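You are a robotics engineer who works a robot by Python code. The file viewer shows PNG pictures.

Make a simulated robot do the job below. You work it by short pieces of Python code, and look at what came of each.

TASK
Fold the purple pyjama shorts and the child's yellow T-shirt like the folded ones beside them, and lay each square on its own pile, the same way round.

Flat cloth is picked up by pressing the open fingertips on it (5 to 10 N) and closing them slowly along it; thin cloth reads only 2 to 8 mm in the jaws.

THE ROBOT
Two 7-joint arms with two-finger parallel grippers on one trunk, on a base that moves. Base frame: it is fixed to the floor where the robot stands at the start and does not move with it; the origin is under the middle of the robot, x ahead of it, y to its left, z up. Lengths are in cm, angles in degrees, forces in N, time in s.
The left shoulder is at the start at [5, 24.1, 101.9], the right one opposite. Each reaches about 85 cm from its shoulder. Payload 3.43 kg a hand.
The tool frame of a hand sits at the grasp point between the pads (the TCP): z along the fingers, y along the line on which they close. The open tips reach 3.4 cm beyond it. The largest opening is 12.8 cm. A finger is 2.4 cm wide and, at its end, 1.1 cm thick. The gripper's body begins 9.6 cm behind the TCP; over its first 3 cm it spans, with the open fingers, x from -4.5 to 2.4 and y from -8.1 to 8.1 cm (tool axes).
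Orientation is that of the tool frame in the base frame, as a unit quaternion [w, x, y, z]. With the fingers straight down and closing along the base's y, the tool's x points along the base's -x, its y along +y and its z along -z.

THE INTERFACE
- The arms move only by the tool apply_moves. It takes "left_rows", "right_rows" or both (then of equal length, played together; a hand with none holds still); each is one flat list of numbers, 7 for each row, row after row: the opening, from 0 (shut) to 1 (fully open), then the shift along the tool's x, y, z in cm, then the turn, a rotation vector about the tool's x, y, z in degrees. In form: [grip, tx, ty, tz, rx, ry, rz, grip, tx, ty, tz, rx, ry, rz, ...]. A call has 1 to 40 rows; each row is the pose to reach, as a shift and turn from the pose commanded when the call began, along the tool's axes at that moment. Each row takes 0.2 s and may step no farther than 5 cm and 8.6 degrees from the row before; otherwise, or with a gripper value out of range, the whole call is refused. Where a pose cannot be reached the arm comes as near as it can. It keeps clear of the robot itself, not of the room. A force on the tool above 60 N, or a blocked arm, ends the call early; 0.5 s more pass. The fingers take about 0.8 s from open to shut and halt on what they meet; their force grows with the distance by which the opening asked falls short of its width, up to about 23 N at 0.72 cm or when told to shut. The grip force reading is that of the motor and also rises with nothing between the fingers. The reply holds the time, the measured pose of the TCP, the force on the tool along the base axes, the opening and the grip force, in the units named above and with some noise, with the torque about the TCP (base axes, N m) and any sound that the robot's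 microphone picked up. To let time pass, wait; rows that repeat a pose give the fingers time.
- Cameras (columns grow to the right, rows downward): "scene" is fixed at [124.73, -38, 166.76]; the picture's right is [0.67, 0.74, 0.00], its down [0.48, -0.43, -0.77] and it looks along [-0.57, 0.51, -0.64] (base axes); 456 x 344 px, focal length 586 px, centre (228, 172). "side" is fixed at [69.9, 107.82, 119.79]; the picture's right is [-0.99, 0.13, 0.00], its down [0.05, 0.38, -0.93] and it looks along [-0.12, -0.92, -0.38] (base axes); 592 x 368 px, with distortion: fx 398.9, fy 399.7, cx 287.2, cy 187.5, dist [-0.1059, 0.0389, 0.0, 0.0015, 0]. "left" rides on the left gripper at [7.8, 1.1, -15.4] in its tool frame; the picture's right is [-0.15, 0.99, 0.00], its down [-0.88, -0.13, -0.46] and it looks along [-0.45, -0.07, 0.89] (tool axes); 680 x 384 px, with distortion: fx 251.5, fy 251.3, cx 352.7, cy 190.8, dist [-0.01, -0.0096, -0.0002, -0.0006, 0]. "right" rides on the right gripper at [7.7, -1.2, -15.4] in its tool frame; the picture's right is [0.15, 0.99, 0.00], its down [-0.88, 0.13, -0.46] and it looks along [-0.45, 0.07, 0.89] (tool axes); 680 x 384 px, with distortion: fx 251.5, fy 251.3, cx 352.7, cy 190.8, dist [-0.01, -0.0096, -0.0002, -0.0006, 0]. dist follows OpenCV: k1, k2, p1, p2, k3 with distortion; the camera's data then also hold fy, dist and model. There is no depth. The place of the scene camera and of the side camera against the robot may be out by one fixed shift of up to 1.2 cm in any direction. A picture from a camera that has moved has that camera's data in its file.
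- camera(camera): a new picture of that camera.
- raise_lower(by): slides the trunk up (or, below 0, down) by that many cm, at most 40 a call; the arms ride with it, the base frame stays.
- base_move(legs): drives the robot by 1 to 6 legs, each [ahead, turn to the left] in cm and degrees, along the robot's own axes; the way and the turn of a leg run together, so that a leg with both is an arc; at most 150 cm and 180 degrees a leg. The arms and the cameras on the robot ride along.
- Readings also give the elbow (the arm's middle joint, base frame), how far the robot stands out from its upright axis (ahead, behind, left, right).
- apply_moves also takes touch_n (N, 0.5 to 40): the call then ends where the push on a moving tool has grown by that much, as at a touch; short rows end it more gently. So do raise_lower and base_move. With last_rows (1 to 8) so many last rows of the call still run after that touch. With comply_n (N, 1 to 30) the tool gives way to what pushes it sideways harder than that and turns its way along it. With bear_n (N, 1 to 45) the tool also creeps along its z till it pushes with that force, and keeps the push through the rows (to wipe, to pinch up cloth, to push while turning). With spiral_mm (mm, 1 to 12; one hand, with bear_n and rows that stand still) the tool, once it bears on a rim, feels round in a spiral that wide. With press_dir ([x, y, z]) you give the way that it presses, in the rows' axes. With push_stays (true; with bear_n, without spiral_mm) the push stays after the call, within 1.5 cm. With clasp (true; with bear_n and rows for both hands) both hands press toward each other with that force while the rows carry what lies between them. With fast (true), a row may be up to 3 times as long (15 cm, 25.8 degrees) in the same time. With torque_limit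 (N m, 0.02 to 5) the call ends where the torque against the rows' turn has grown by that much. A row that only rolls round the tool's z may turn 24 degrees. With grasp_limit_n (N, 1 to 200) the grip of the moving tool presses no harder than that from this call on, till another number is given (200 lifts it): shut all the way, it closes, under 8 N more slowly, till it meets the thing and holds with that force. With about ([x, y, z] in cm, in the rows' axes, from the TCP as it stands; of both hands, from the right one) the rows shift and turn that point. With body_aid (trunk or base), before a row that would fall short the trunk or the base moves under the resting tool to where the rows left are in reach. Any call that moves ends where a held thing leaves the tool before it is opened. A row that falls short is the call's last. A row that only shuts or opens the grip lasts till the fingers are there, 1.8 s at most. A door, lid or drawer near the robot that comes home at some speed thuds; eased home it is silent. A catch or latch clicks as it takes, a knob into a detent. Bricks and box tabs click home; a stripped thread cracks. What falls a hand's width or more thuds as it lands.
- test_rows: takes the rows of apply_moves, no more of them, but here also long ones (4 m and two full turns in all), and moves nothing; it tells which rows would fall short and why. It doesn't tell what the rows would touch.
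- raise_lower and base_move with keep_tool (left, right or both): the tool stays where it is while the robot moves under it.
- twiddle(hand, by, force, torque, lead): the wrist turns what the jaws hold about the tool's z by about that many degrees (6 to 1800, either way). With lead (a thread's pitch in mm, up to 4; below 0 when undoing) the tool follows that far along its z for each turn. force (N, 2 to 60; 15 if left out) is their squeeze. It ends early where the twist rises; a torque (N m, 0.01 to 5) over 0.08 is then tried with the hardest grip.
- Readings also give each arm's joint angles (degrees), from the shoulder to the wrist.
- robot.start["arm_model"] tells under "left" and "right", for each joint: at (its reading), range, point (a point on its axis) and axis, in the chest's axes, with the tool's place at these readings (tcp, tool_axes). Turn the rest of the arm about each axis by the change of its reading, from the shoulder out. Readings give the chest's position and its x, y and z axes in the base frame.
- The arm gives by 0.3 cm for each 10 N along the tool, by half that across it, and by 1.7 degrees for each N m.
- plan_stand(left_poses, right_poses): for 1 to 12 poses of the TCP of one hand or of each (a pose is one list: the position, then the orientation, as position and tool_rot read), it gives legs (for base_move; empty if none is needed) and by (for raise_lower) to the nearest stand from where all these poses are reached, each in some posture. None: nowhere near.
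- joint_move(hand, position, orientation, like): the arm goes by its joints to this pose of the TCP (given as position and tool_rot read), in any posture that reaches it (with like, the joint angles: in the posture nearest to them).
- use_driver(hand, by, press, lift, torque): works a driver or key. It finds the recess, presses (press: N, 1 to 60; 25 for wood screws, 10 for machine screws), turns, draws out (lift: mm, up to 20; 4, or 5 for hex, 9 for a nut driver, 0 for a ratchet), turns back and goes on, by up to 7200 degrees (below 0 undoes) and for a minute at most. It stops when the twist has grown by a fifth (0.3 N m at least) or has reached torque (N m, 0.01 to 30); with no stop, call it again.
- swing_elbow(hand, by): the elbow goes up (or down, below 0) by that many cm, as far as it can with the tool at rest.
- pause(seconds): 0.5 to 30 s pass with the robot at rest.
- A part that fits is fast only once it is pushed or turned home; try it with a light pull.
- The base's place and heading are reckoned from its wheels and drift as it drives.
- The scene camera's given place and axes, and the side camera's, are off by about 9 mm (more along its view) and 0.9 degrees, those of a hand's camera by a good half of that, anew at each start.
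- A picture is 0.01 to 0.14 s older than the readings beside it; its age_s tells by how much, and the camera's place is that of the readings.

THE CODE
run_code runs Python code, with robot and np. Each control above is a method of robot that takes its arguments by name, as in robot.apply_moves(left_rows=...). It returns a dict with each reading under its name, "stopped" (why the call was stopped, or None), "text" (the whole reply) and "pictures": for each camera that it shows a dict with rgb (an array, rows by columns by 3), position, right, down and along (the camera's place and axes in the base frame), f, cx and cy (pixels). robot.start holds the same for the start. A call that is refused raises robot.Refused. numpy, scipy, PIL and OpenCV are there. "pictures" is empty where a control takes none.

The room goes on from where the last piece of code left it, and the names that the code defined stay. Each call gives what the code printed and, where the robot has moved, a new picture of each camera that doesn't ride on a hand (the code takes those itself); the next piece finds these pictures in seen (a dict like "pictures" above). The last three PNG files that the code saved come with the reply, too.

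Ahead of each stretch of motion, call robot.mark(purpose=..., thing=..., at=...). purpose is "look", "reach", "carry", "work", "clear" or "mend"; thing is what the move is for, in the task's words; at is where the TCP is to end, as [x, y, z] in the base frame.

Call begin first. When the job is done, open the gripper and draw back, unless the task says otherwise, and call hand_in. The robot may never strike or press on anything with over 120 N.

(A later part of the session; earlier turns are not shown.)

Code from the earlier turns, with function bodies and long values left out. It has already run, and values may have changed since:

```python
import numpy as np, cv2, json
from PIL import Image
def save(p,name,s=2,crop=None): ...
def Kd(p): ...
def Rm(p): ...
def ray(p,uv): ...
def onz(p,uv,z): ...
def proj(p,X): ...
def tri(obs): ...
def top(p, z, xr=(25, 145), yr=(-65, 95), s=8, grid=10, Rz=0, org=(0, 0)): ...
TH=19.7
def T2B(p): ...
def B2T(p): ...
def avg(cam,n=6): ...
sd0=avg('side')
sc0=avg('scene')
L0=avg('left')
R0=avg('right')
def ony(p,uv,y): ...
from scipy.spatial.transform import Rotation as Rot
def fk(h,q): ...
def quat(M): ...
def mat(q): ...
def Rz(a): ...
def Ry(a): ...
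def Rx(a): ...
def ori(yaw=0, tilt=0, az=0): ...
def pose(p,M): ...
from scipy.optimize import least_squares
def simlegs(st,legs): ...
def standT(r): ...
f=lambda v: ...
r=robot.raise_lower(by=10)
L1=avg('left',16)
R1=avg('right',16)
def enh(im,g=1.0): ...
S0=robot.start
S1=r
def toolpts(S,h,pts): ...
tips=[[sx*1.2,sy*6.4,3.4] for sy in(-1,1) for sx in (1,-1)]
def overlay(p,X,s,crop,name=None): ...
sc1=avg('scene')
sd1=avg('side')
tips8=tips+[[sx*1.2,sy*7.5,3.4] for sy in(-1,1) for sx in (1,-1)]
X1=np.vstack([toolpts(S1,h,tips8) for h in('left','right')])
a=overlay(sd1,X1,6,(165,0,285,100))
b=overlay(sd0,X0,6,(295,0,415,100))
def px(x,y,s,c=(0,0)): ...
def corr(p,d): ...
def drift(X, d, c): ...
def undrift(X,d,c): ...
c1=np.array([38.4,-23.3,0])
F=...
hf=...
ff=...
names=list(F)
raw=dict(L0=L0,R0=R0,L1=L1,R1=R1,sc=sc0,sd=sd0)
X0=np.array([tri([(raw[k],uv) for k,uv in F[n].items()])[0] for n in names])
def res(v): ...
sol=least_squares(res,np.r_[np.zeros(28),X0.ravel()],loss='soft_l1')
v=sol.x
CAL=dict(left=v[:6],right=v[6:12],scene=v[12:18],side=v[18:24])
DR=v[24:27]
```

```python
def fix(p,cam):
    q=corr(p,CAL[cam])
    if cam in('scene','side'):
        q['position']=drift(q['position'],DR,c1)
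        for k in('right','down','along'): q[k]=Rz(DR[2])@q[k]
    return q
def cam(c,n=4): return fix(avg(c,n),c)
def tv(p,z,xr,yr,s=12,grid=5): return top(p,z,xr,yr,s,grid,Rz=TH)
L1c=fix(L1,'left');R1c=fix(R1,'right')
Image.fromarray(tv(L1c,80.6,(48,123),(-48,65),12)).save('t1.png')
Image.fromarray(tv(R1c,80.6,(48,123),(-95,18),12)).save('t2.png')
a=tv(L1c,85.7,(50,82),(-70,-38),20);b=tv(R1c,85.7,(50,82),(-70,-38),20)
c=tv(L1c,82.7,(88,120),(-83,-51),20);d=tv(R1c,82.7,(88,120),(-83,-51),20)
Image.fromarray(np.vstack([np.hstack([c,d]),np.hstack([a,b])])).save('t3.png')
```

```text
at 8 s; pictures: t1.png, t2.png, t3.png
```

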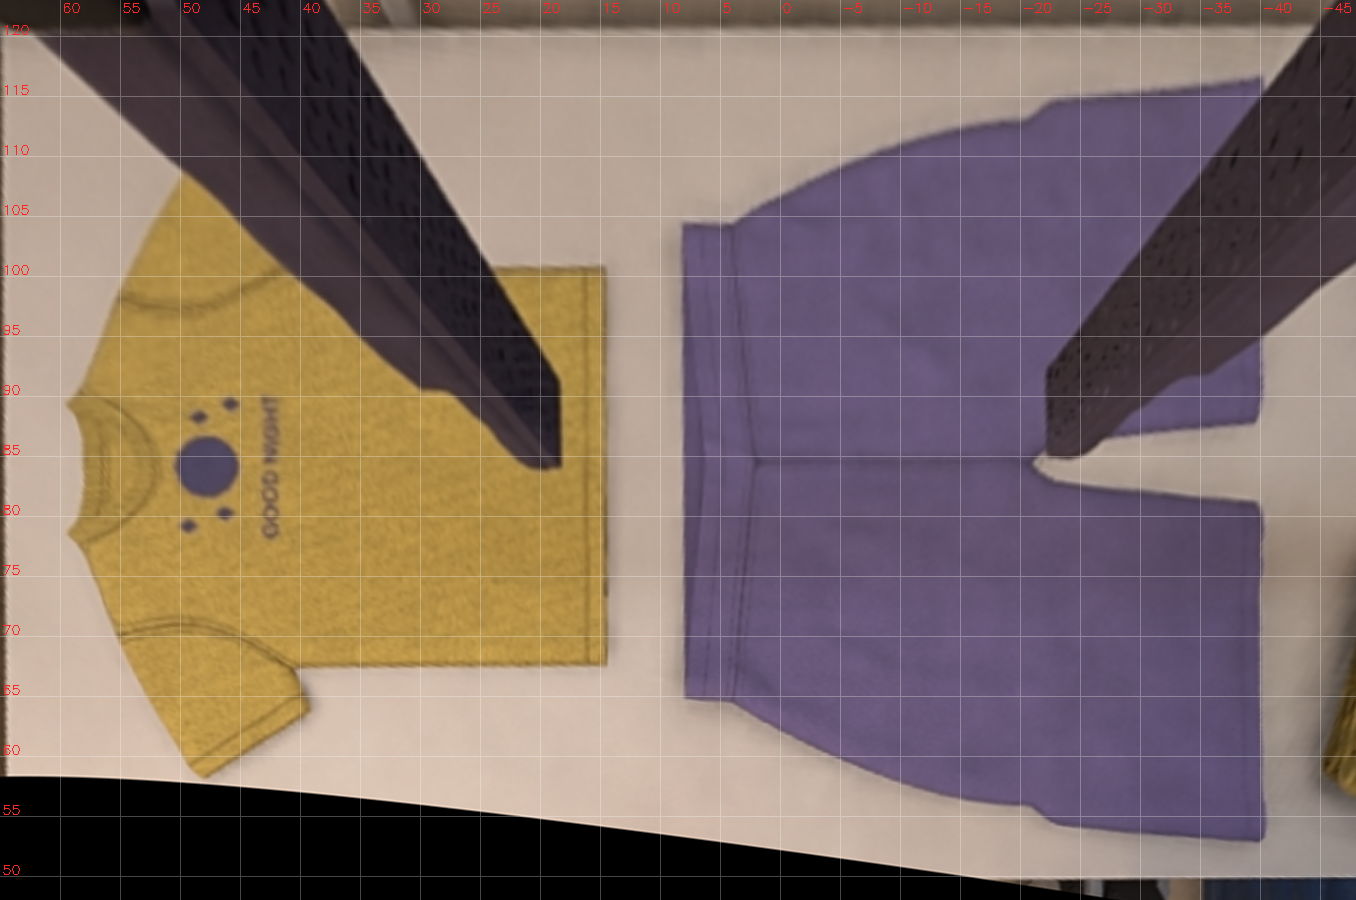

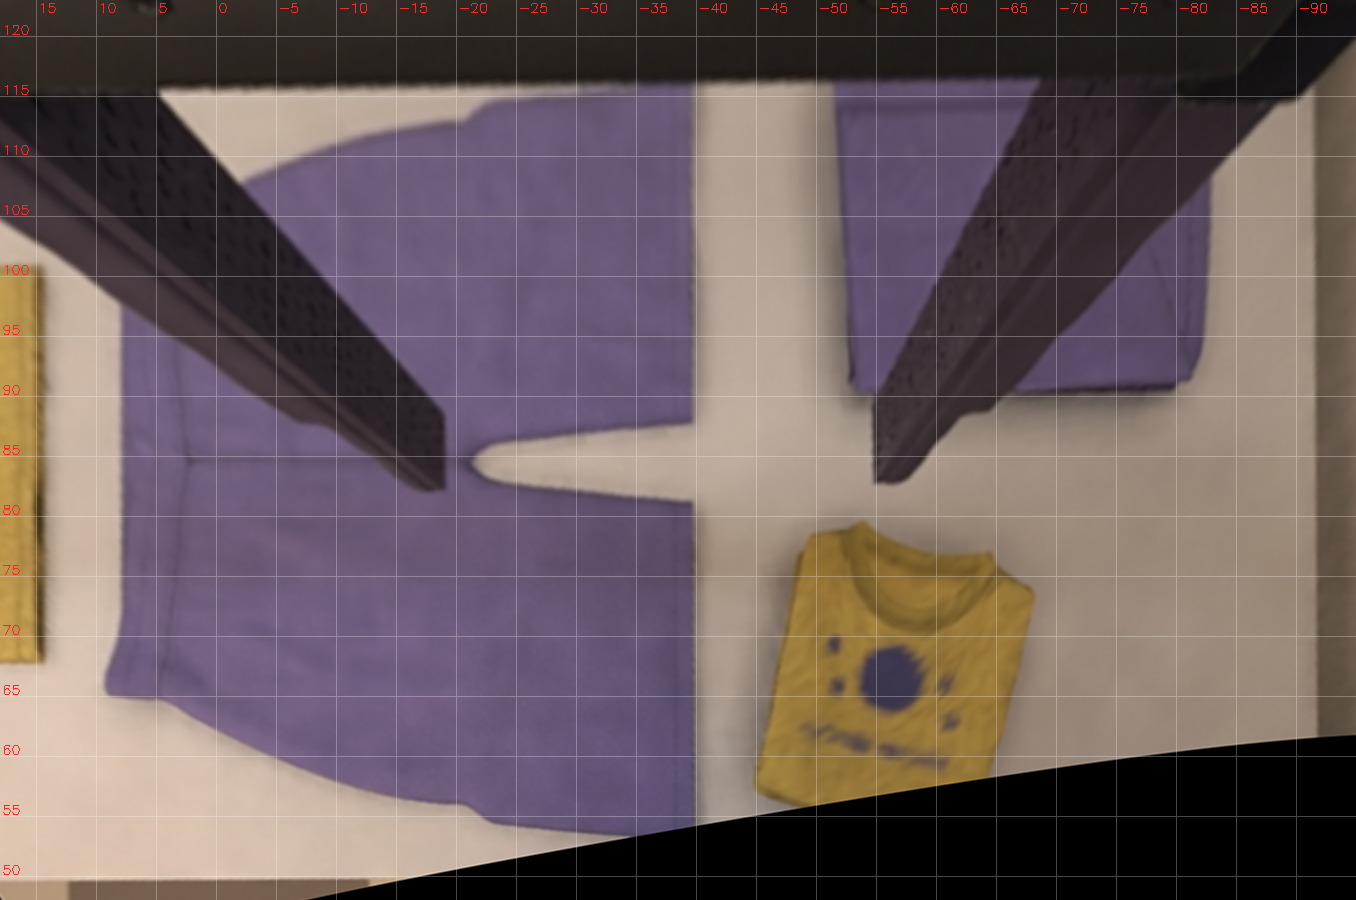

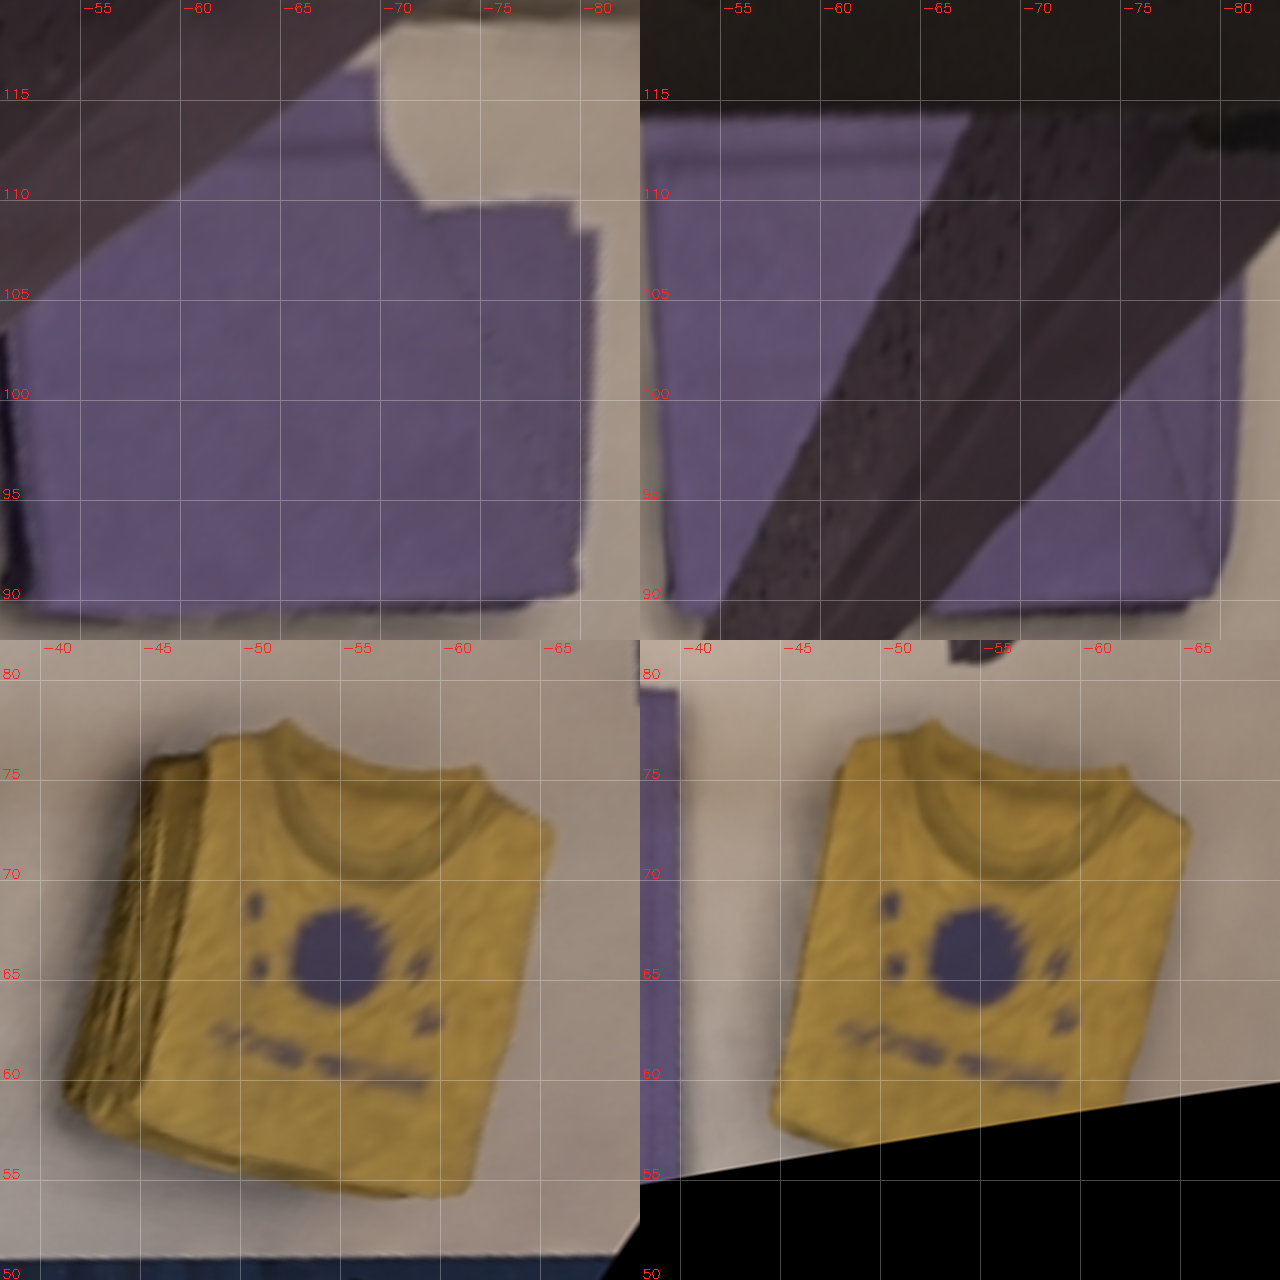

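```python
from scipy.spatial.transform import Slerp
from scipy.interpolate import PchipInterpolator
ZT=80.1; TIP=3.3
S=S1
def upd(r):
    global S
    S=r;return r
def cur(h):
    M=Rz(-TH)@mat(S[h+'_tool_rot']);p=B2T(S[h+'_position']);return p+TIP*M[:,2],M
GR={'left':1.0,'right':1.0}
def path(h,keys,n,ease=True,start=None):
    # keys: list of (t in 0..1, tip position, orientation or None, grip or None); returns n poses
    p0,M0=cur(h) if start is None else start[:2]
    ts=[0];ps=[p0];Ms=[M0];gs=[GR[h] if start is None else start[2]]
    for t,p,M,g in keys:
        ts.append(t);ps.append(np.array(p,float) if p is not None else ps[-1]);Ms.append(Ms[-1] if M is None else M);gs.append(gs[-1] if g is None else g)
    u=np.arange(1,n+1)/n
    if ease: u=0.55*u+0.45*(3*u**2-2*u**3)
    u=np.clip(u,0,1)
    Pp=PchipInterpolator(ts,np.array(ps))(u) if len(ts)>2 else ps[0]+u[:,None]*(ps[1]-ps[0])
    MM=Slerp(ts,Rot.from_matrix(Ms))(u).as_matrix();G=np.interp(u,ts,gs)
    return [(Pp[i],MM[i],float(G[i])) for i in range(n)]
def rows(h,poses):
    p0,M0=cur(h);t0=p0-TIP*M0[:,2];o=[]
    for p,M,g in poses:
        t=np.array(p)-TIP*M[:,2]
        o+=[float(np.clip(g,0,1))]+list(map(float,M0.T@(t-t0)))+list(map(float,np.degrees(Rot.from_matrix(M0.T@M).as_rotvec())))
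    return o
def args(L=None,R=None):
    a={}
    if L is not None:a['left_rows']=rows('left',L)
    if R is not None:a['right_rows']=rows('right',R)
    return a
def steps(a):
    for k,v in a.items():
        v=np.vstack([np.zeros(7),np.reshape(v,(-1,7))]);rr=Rot.from_rotvec(np.radians(v[:,4:]))
        print(k,'max step',np.linalg.norm(np.diff(v[:,1:4],axis=0),axis=1).max().round(2),np.degrees((rr[:-1].inv()*rr[1:]).magnitude()).max().round(1))
def test(L=None,R=None):
    a=args(L,R);steps(a);t=robot.test_rows(**a)['text'];print(t);return t
def status():
    for h in('left','right'):
        p,M=cur(h);print(h,'tip',p,'z',M[:,2],'y',M[:,1],'open',S[h+'_opening'],'gf',S[h+'_finger_force'],'F',S[h+'_force'],'q',S[h+'_joint angles'],'elb',B2T(S[h+'_elbow']))
    print('stand',standT(S),'chest z',S['chest position'][2],'clock',S['clock'],'stopped',S['stopped'])
def go(L=None,R=None,**k):
    r=upd(robot.apply_moves(**args(L,R),**k))
    if L is not None:GR['left']=L[-1][2]
    if R is not None:GR['right']=R[-1][2]
    extra=[l for l in r['text'].split('\n') if not l.startswith(('left_','right_','clock','trunk tr','robot x','stands','chest'))]
    if extra: print(extra)
    status();return r
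def mark(purpose,thing,p): robot.mark(purpose=purpose,thing=thing,at=[round(float(x),1) for x in T2B(np.array(p,float)+[0,0,TIP])])
g0=4.5/12.8
gL=np.array([64.7+0.8+2.25,6.0,ZT]);gR=np.array([53.15+0.8+2.25,-37.8,ZT])
ML=ori(-90);MR=ori(90)
PL=path('left',[(0.8,gL+[0,0,8],ML,g0),(1,gL+[0,0,3],ML,g0)],18)
PR=path('right',[(0.8,gR+[0,0,8],MR,g0),(1,gR+[0,0,3],MR,g0)],18)
test(PL,PR);status()
```

```text
left_rows max step 2.74 7.7
right_rows max step 2.62 7.5
every row is in reach
left tip [ 71.1   -0.03 119.45] z [ 0.  0. -1.] y [-0.02  1.    0.  ] open 12.8 gf 0.0 F [-0.9, 0.0, -2.0] q [-24.4, 144.5, 43.1, 67.7, 134.8, -109.7, 18.2] elb [ 44.15   6.71 134.9 ]
right tip [ 71.68 -39.85 113.42] z [ 0.  0. -1.] y [-0.02  1.    0.  ] open 12.8 gf 0.0 F [-1.1, -0.1, -1.9] q [139.7, 13.1, -111.4, 73.5, -42.2, 98.0, -125.6] elb [ 53.89 -63.38 134.7 ]
stand [ 28.33 -34.91   1.1 ] chest z 111.83 clock 8.5 stopped None
at 8 s; pictures: scene, side
```

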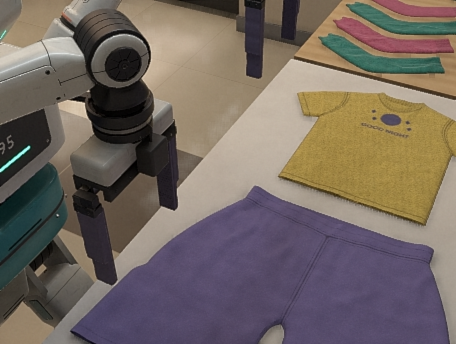

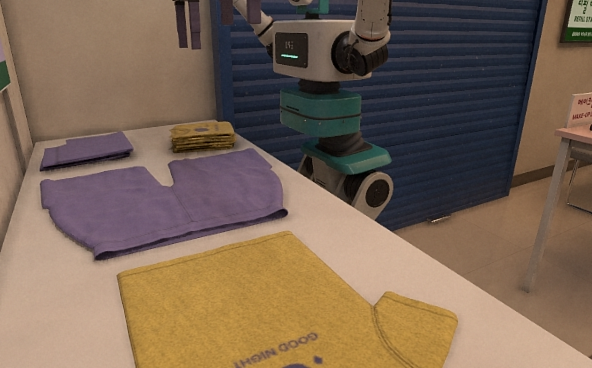

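```python
Ls=[(gL+[0,0,8],ML,g0),(gL,ML,g0),([64,6,ZT+8],ML,0),([58.5,6,ZT+18],ML,0),([66,6,ZT+14],ML,0),([77,6,ZT+1.5],ML,0)]
Rs=[(gR+[0,0,8],MR,g0),(gR,MR,g0),([55.5,-37.8,ZT+15],MR,0),([55.5,-37.8,ZT+28],MR,0),([70,-37.8,ZT+24],MR,0),([89,-37.8,ZT+1.5],MR,0)]
test(Ls,Rs)
```

```text
left_rows max step 32.1 91.3
right_rows max step 29.75 88.9
right hand would fall short: row 5, 6 (row 5: joint 6, 7 at its end (1 is at the shoulder); short by 9.0 cm and 0.0 degrees; another posture of the arm reaches the last pose; with body_aid the robot looks for a place from which the rows are in reach)
at 8 s; pictures: scene, side
```

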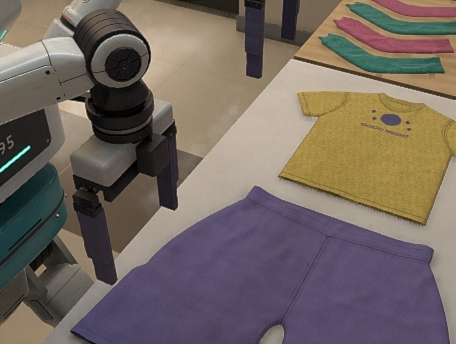

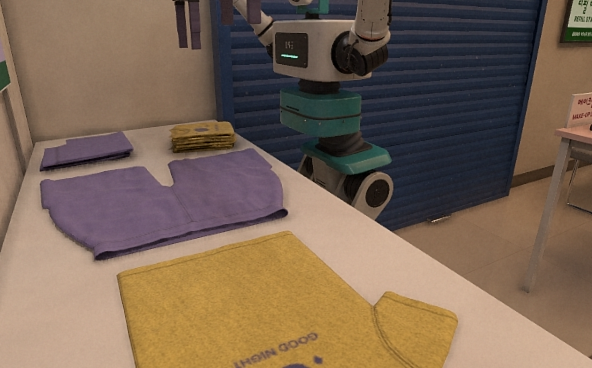

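```python
MR=ori(-90)
Rs=[(gR+[0,0,8],MR,g0),(gR,MR,g0),([55.5,-37.8,ZT+15],MR,0),([55.5,-37.8,ZT+28],MR,0),([70,-37.8,ZT+24],MR,0),([89,-37.8,ZT+1.5],MR,0)]
t=test(Ls,Rs)
if 'every row' in t:
    mark('reach','purple pyjama shorts',gR+[0,0,3])
    PL=path('left',[(0.8,gL+[0,0,8],ML,g0),(1,gL+[0,0,3],ML,g0)],18)
    PR=path('right',[(0.8,gR+[0,0,8],MR,g0),(1,gR+[0,0,3],MR,g0)],18)
    go(PL,PR)
    Lc=cam('left');Rc=cam('right')
    save(Lc,'l.png');save(Rc,'r.png')
    Image.fromarray(np.hstack([tv(Lc,80.8,(56,80),(-6,18),25,2),tv(Rc,80.6,(46,70),(-50,-26),25,2)])).save('t1.png')
```

```text
left_rows max step 32.1 91.3
right_rows max step 29.75 91.1
every row is in reach
["left joints allow a turn about the tool's z of: [110.0, -250.0]", "right joints allow a turn about the tool's z of: [70.0, -190.0]"]
left tip [67.72  6.01 83.19] z [ 0.  0. -1.] y [ 1. -0.  0.] open 4.5 gf 0.1 F [-0.3, -0.3, 0.3] q [-45.9, 111.4, 33.0, 108.4, 99.7, -71.4, -60.8] elb [ 41.81  18.28 119.3 ]
right tip [ 56.14 -37.78  83.17] z [-0. -0. -1.] y [ 1.  0. -0.] open 4.5 gf 0.0 F [0.4, 2.4, -1.2] q [143.4, -6.8, -136.5, 126.6, -44.5, 29.0, -8.2] elb [ 52.76 -53.2  135.6 ]
stand [ 28.33 -34.91   1.1 ] chest z 111.91 clock 12.5 stopped None
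at 12 s; pictures: scene, side, l.png, r.png, t1.png
```

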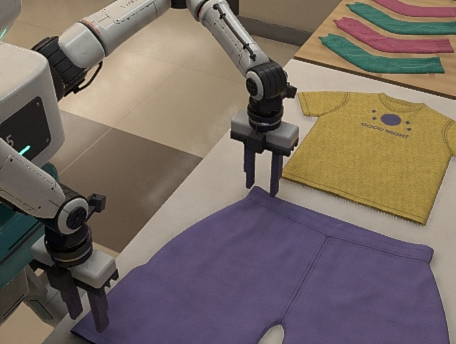

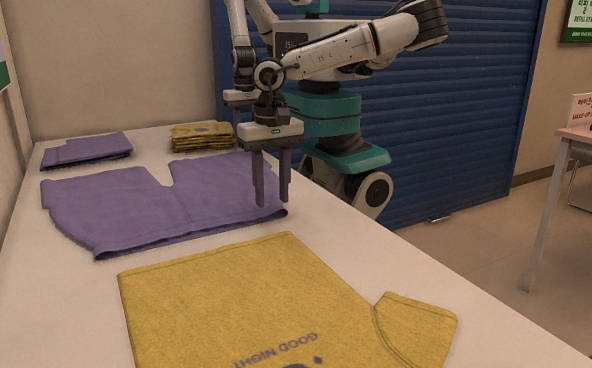

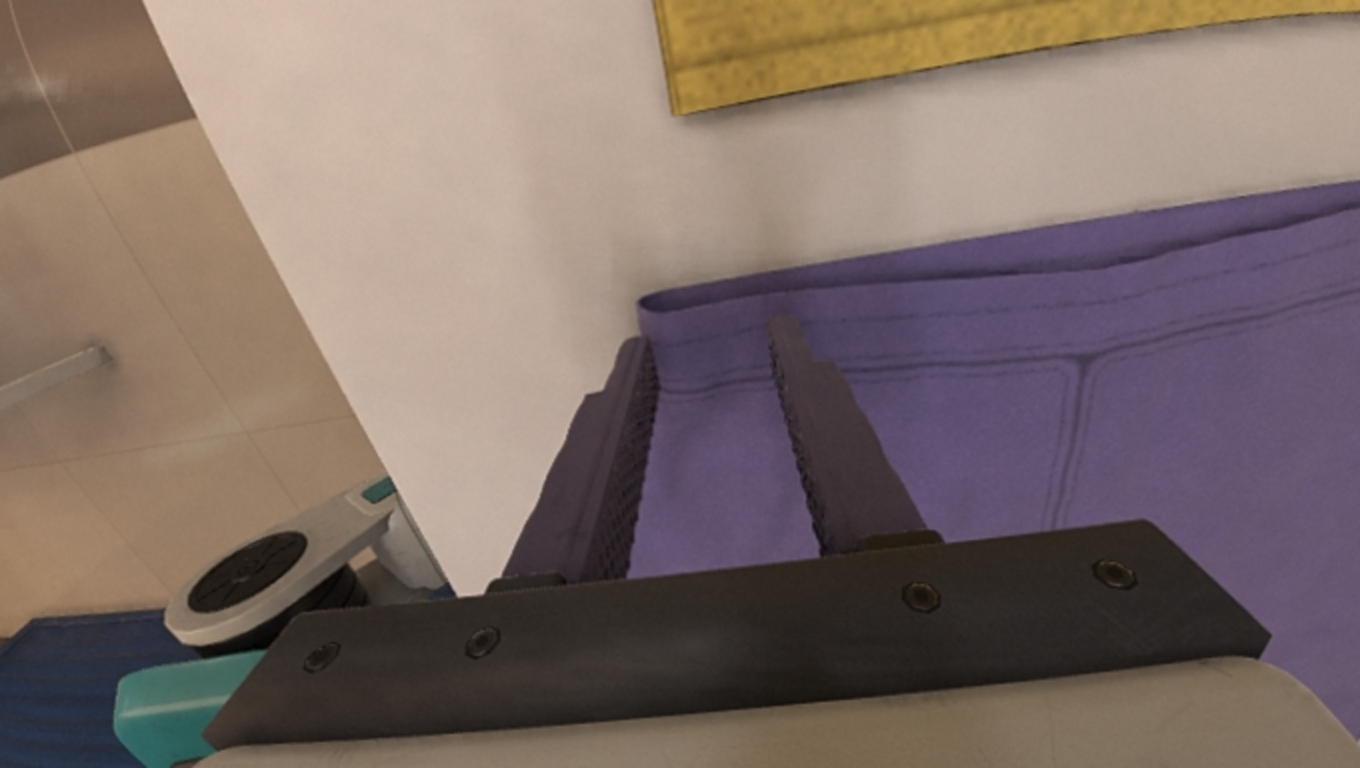

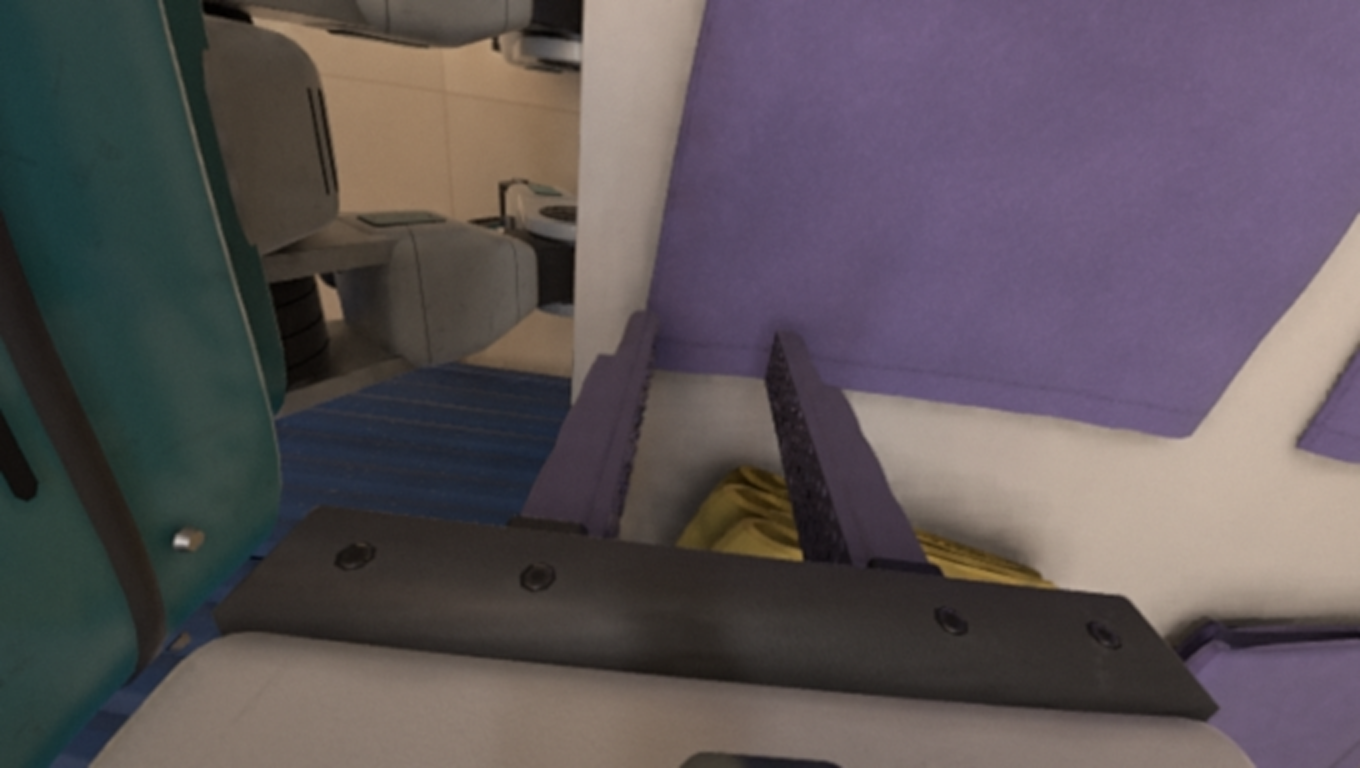

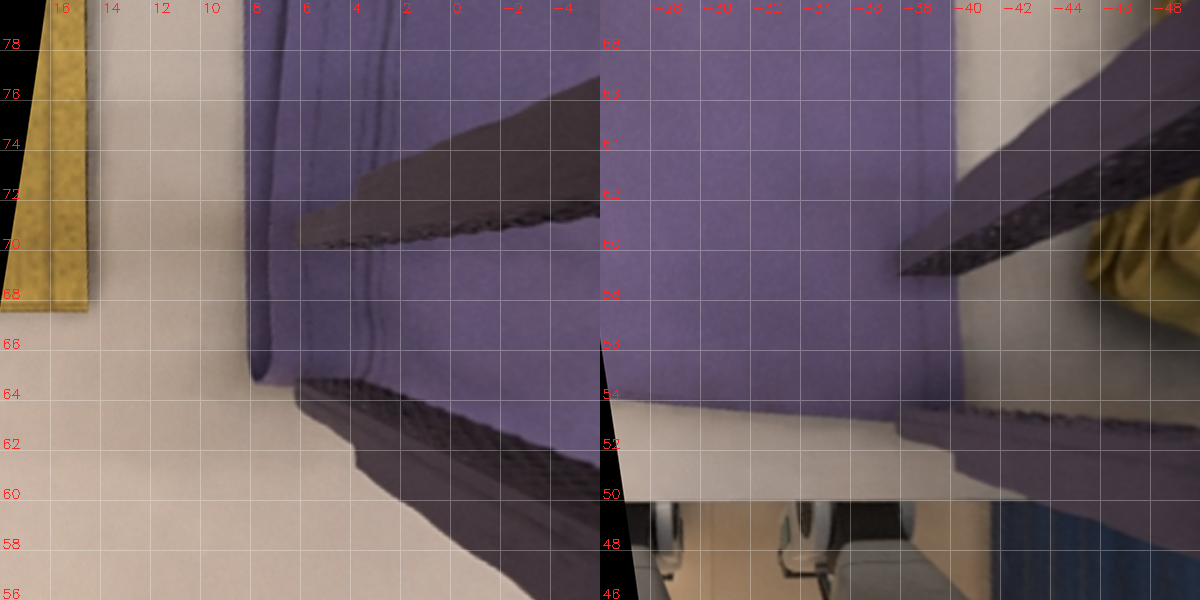

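```python
def pinch(pl=None,pr=None,N=7,z=None,nst=8,step=0.55,**k):
    out={}
    for h,p in(('left',pl),('right',pr)):
        if p is None: out[h]=None;continue
        p0,M=cur(h);g=GR[h];p=np.array(p,float)
        seq=[(p0+(p-p0)*f,M,g) for f in(0.55,1.0)]+[(p,M,g)]*nst
        out[h]=seq
    nc=int(np.ceil(max(GR[h] for h in out if out[h])*12.8/step))
    for h in out:
        if out[h]:
            p,M,g=out[h][-1]
            out[h]=out[h]+[(p,M,g*(1-(i+1)/nc)) for i in range(nc)]+[(p,M,0)]*2
    return go(out['left'],out['right'],bear_n=N,**k)
gR=gR+[0.2,0,0]
mark('reach','purple pyjama shorts',gR)
r=pinch(gL+[0,0,1.2],gR+[0,0,1.2])
print(r['text'])
Lc=cam('left');Rc=cam('right')
save(Lc,'l.png');save(Rc,'r.png')
```

```text
["left joints allow a turn about the tool's z of: [110.0, -250.0]", "right joints allow a turn about the tool's z of: [20.0, -190.0]"]
left tip [67.87  5.85 80.45] z [ 0.01 -0.   -1.  ] y [ 1.   -0.    0.01] open 0.65 gf 8.8 F [-0.5, -1.0, 8.0] q [-50.0, 112.7, 31.8, 107.6, 98.4, -66.2, -60.3] elb [ 42.78  18.03 118.9 ]
right tip [ 56.48 -37.73  80.37] z [ 0. -0. -1.] y [1. 0. 0.] open 0.71 gf 7.7 F [-1.0, 1.3, 7.0] q [140.5, -11.7, -139.8, 125.4, -46.8, 23.9, -6.1] elb [ 53.57 -50.62 134.2 ]
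stand [ 28.33 -34.91   1.1 ] chest z 111.92 clock 22.2 stopped None
clock: 22.2
left_position: [61.9, 28.39, 83.75]
left_tool_rot: [0.003, 0.576, 0.817, 0.002]
left_force: [-0.5, -1.0, 8.0]
left_mean force: [-0.01, -0.88, 6.55]
left_ft_torque: [0.0, 0.06, 0.07]
left_opening: 0.65
left_finger_force: 8.8
left_joint angles: [-50.0, 112.7, 31.8, 107.6, 98.4, -66.2, -60.3]
left_elbow: [34.2, 31.4, 118.9]
right_position: [65.88, -16.48, 83.67]
right_tool_rot: [0.002, 0.575, 0.818, 0.0]
right_force: [-1.0, 1.3, 7.0]
right_mean force: [-0.81, 0.72, 6.66]
right_ft_torque: [-0.19, -0.29, 0.0]
right_opening: 0.71
right_finger_force: 7.7
right_joint angles: [140.5, -11.7, -139.8, 125.4, -46.8, 23.9, -6.1]
right_elbow: [67.5, -29.6, 134.2]
left joints allow a turn about the tool's z of: [110.0, -250.0]
right joints allow a turn about the tool's z of: [20.0, -190.0]
trunk travel left (down, up): [-29.0, 11.1]
robot x, y, heading: [38.44, -23.32, 20.8]
stands out: [47.0, 28.0, 59.0, 30.0]
chest position: [37.88, -23.27, 111.92]
chest axes: [[0.9341, 0.357, 0.001], [-0.357, 0.9341, 0.0005], [-0.0008, -0.0008, 1.0]]
at 22 s; pictures: scene, side, l.png, r.png
```

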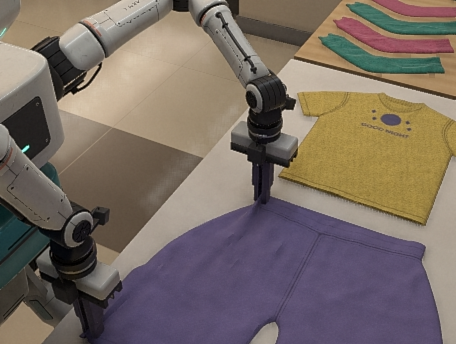

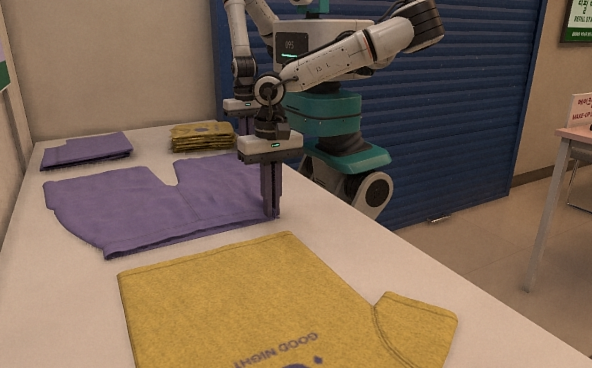

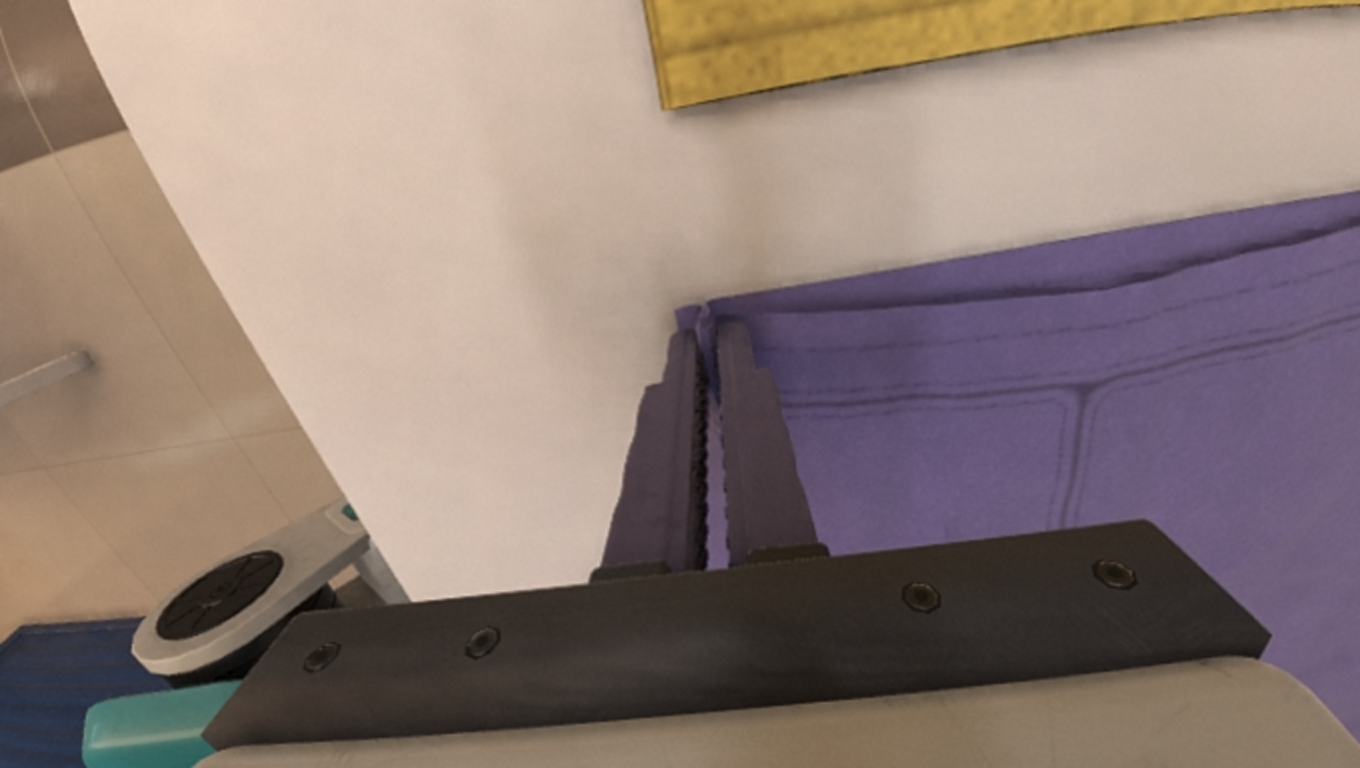

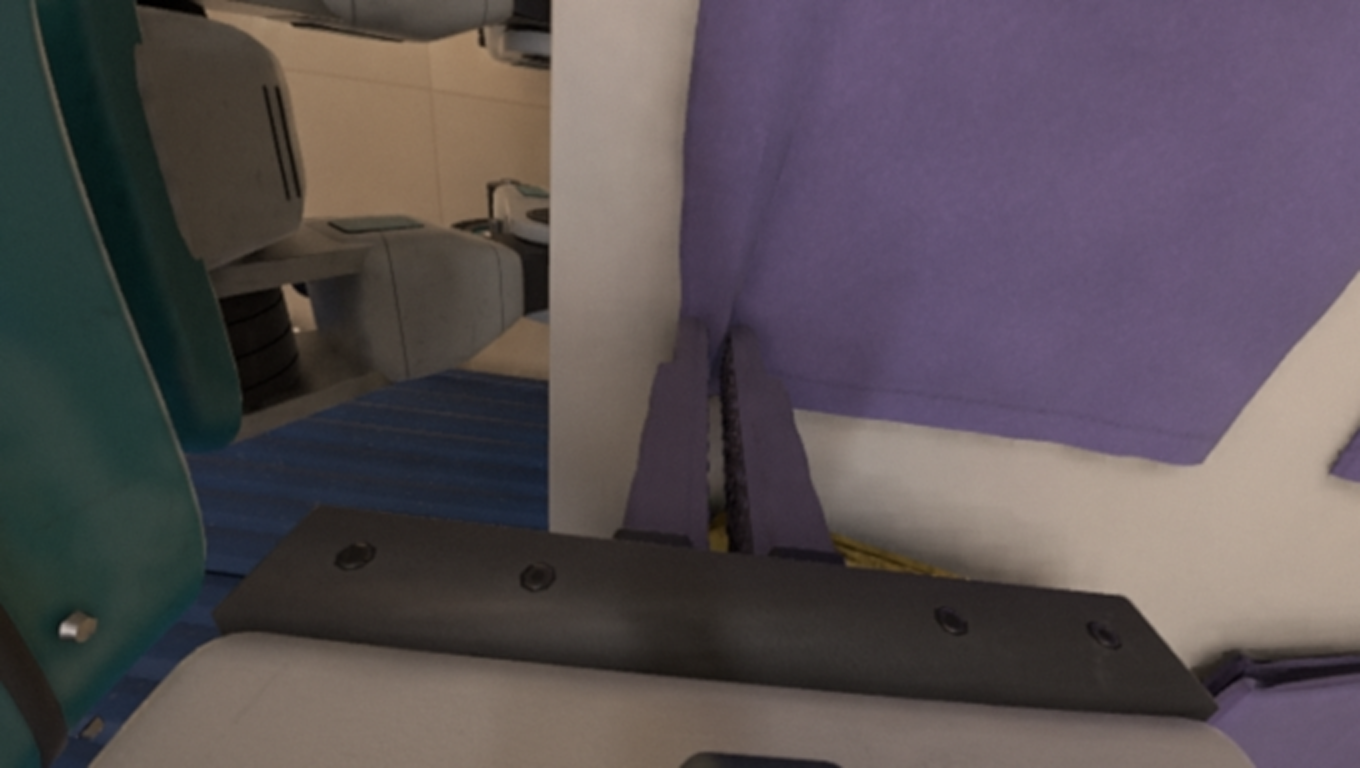

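```python
mark('work','purple pyjama shorts',[55.8,-37.8,ZT+23])
PL=path('left',[(0.15,[66.7,5.9,ZT+1.5],ML,0),(0.45,[63.6,5.9,ZT+3.2],ML,0),(1,[59.5,5.9,ZT+12],ML,0)],14)
PR=path('right',[(0.15,[56.3,-37.75,ZT+3.5],MR,0),(0.45,[55.8,-37.75,ZT+10.5],MR,0),(1,[55.8,-37.75,ZT+23],MR,0)],14)
go(PL,PR)
Lc=cam('left');Rc=cam('right');sd=cam('side');sc=cam('scene')
save(Lc,'l.png');save(Rc,'r.png')
Image.fromarray(np.vstack([tv(sc,80.6,(60,115),(-48,18),10),tv(sd,80.6,(60,115),(-48,18),10)])).save('t1.png')
```

```text
["left joints allow a turn about the tool's z of: [110.0, -220.0]", "right joints allow a turn about the tool's z of: [200.0, -190.0]"]
left tip [59.5   5.98 91.87] z [-0.  0. -1.] y [ 1. -0. -0.] open 0.65 gf 8.8 F [1.5, -0.9, -0.4] q [-22.2, 91.2, 35.6, 123.3, 98.6, -100.6, -56.6] elb [ 33.92  20.57 113.  ]
right tip [ 55.82 -37.86 102.89] z [-0.  0. -1.] y [ 1.  0. -0.] open 0.62 gf 5.0 F [-1.3, 1.2, -3.2] q [152.9, 17.1, -114.4, 116.9, -33.5, 69.9, -13.8] elb [ 48.05 -65.75 138.4 ]
stand [ 28.33 -34.91   1.1 ] chest z 111.94 clock 25.5 stopped None
at 26 s; pictures: scene, side, l.png, r.png, t1.png
```

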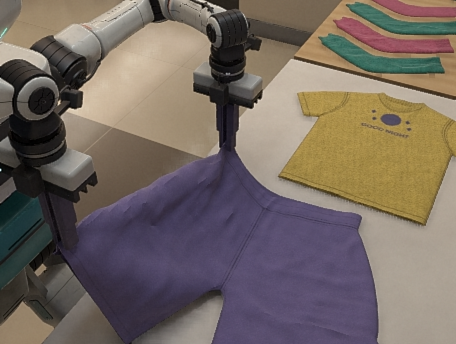

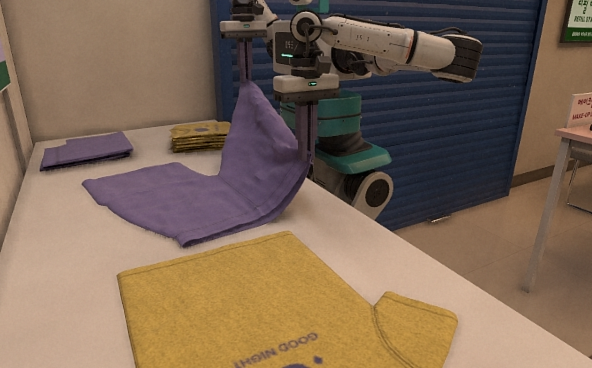

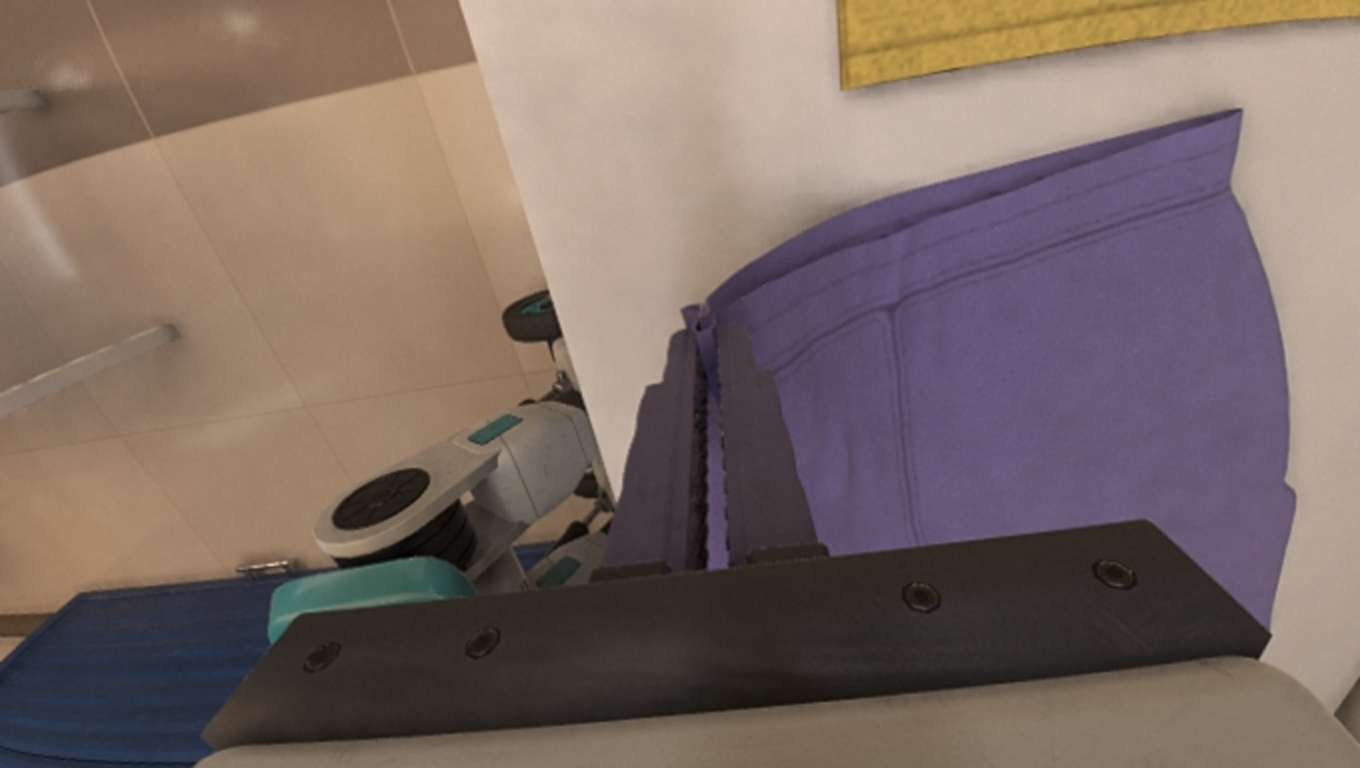

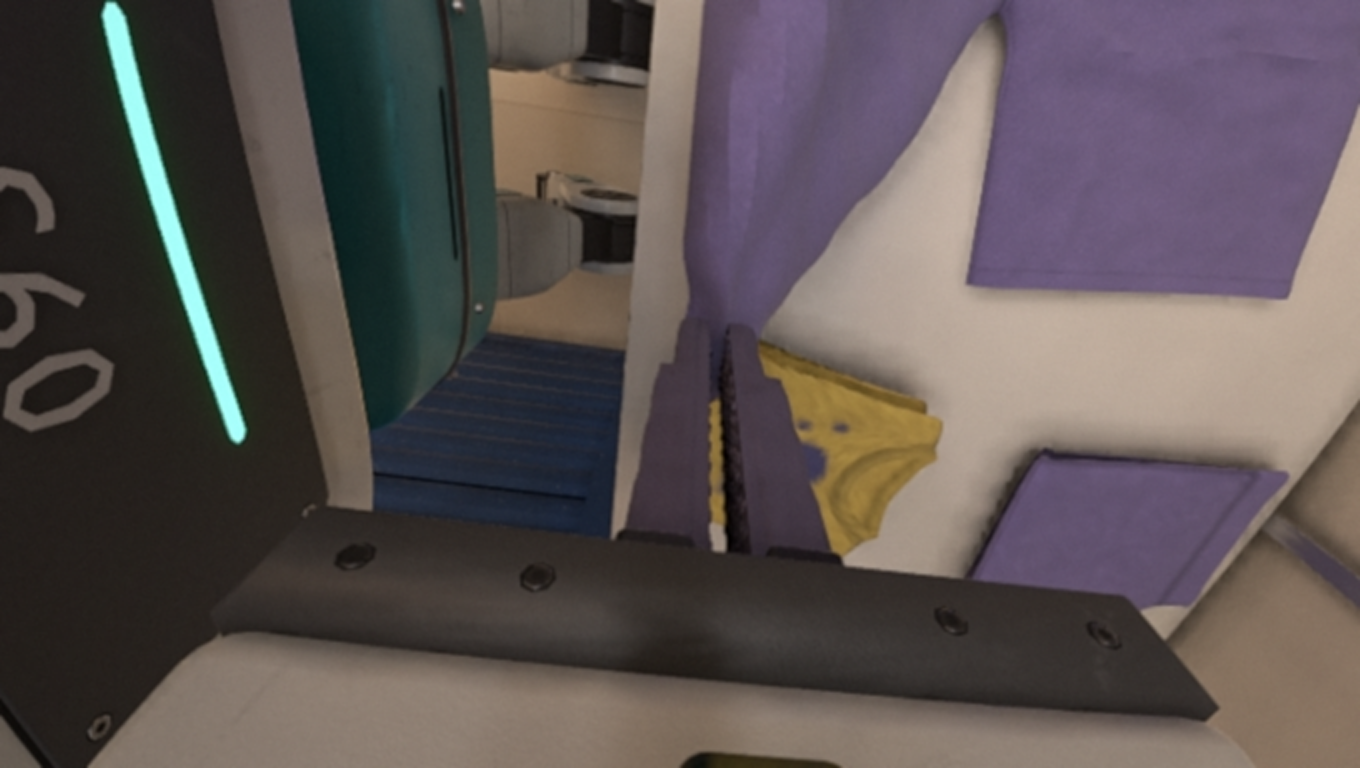

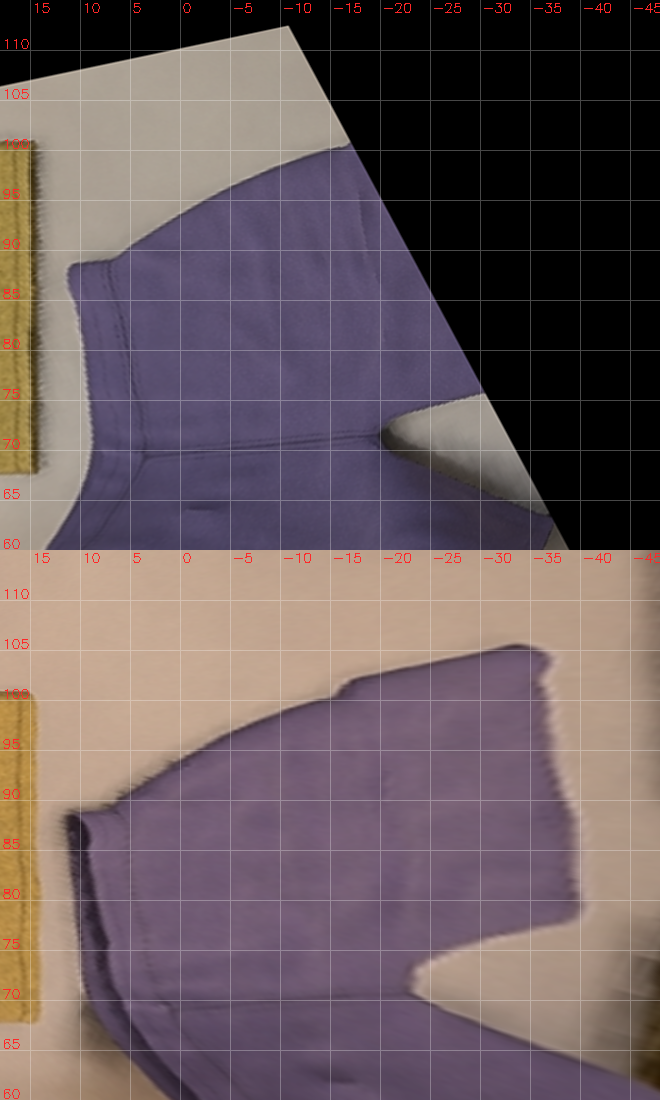

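```python
Image.fromarray(tv(Lc,80.6,(58,112),(-45,18),16)).save('t1.png')
Image.fromarray(tv(Rc,80.6,(58,122),(-90,-10),16)).save('t2.png')
```

```text
at 26 s; pictures: t1.png, t2.png
```

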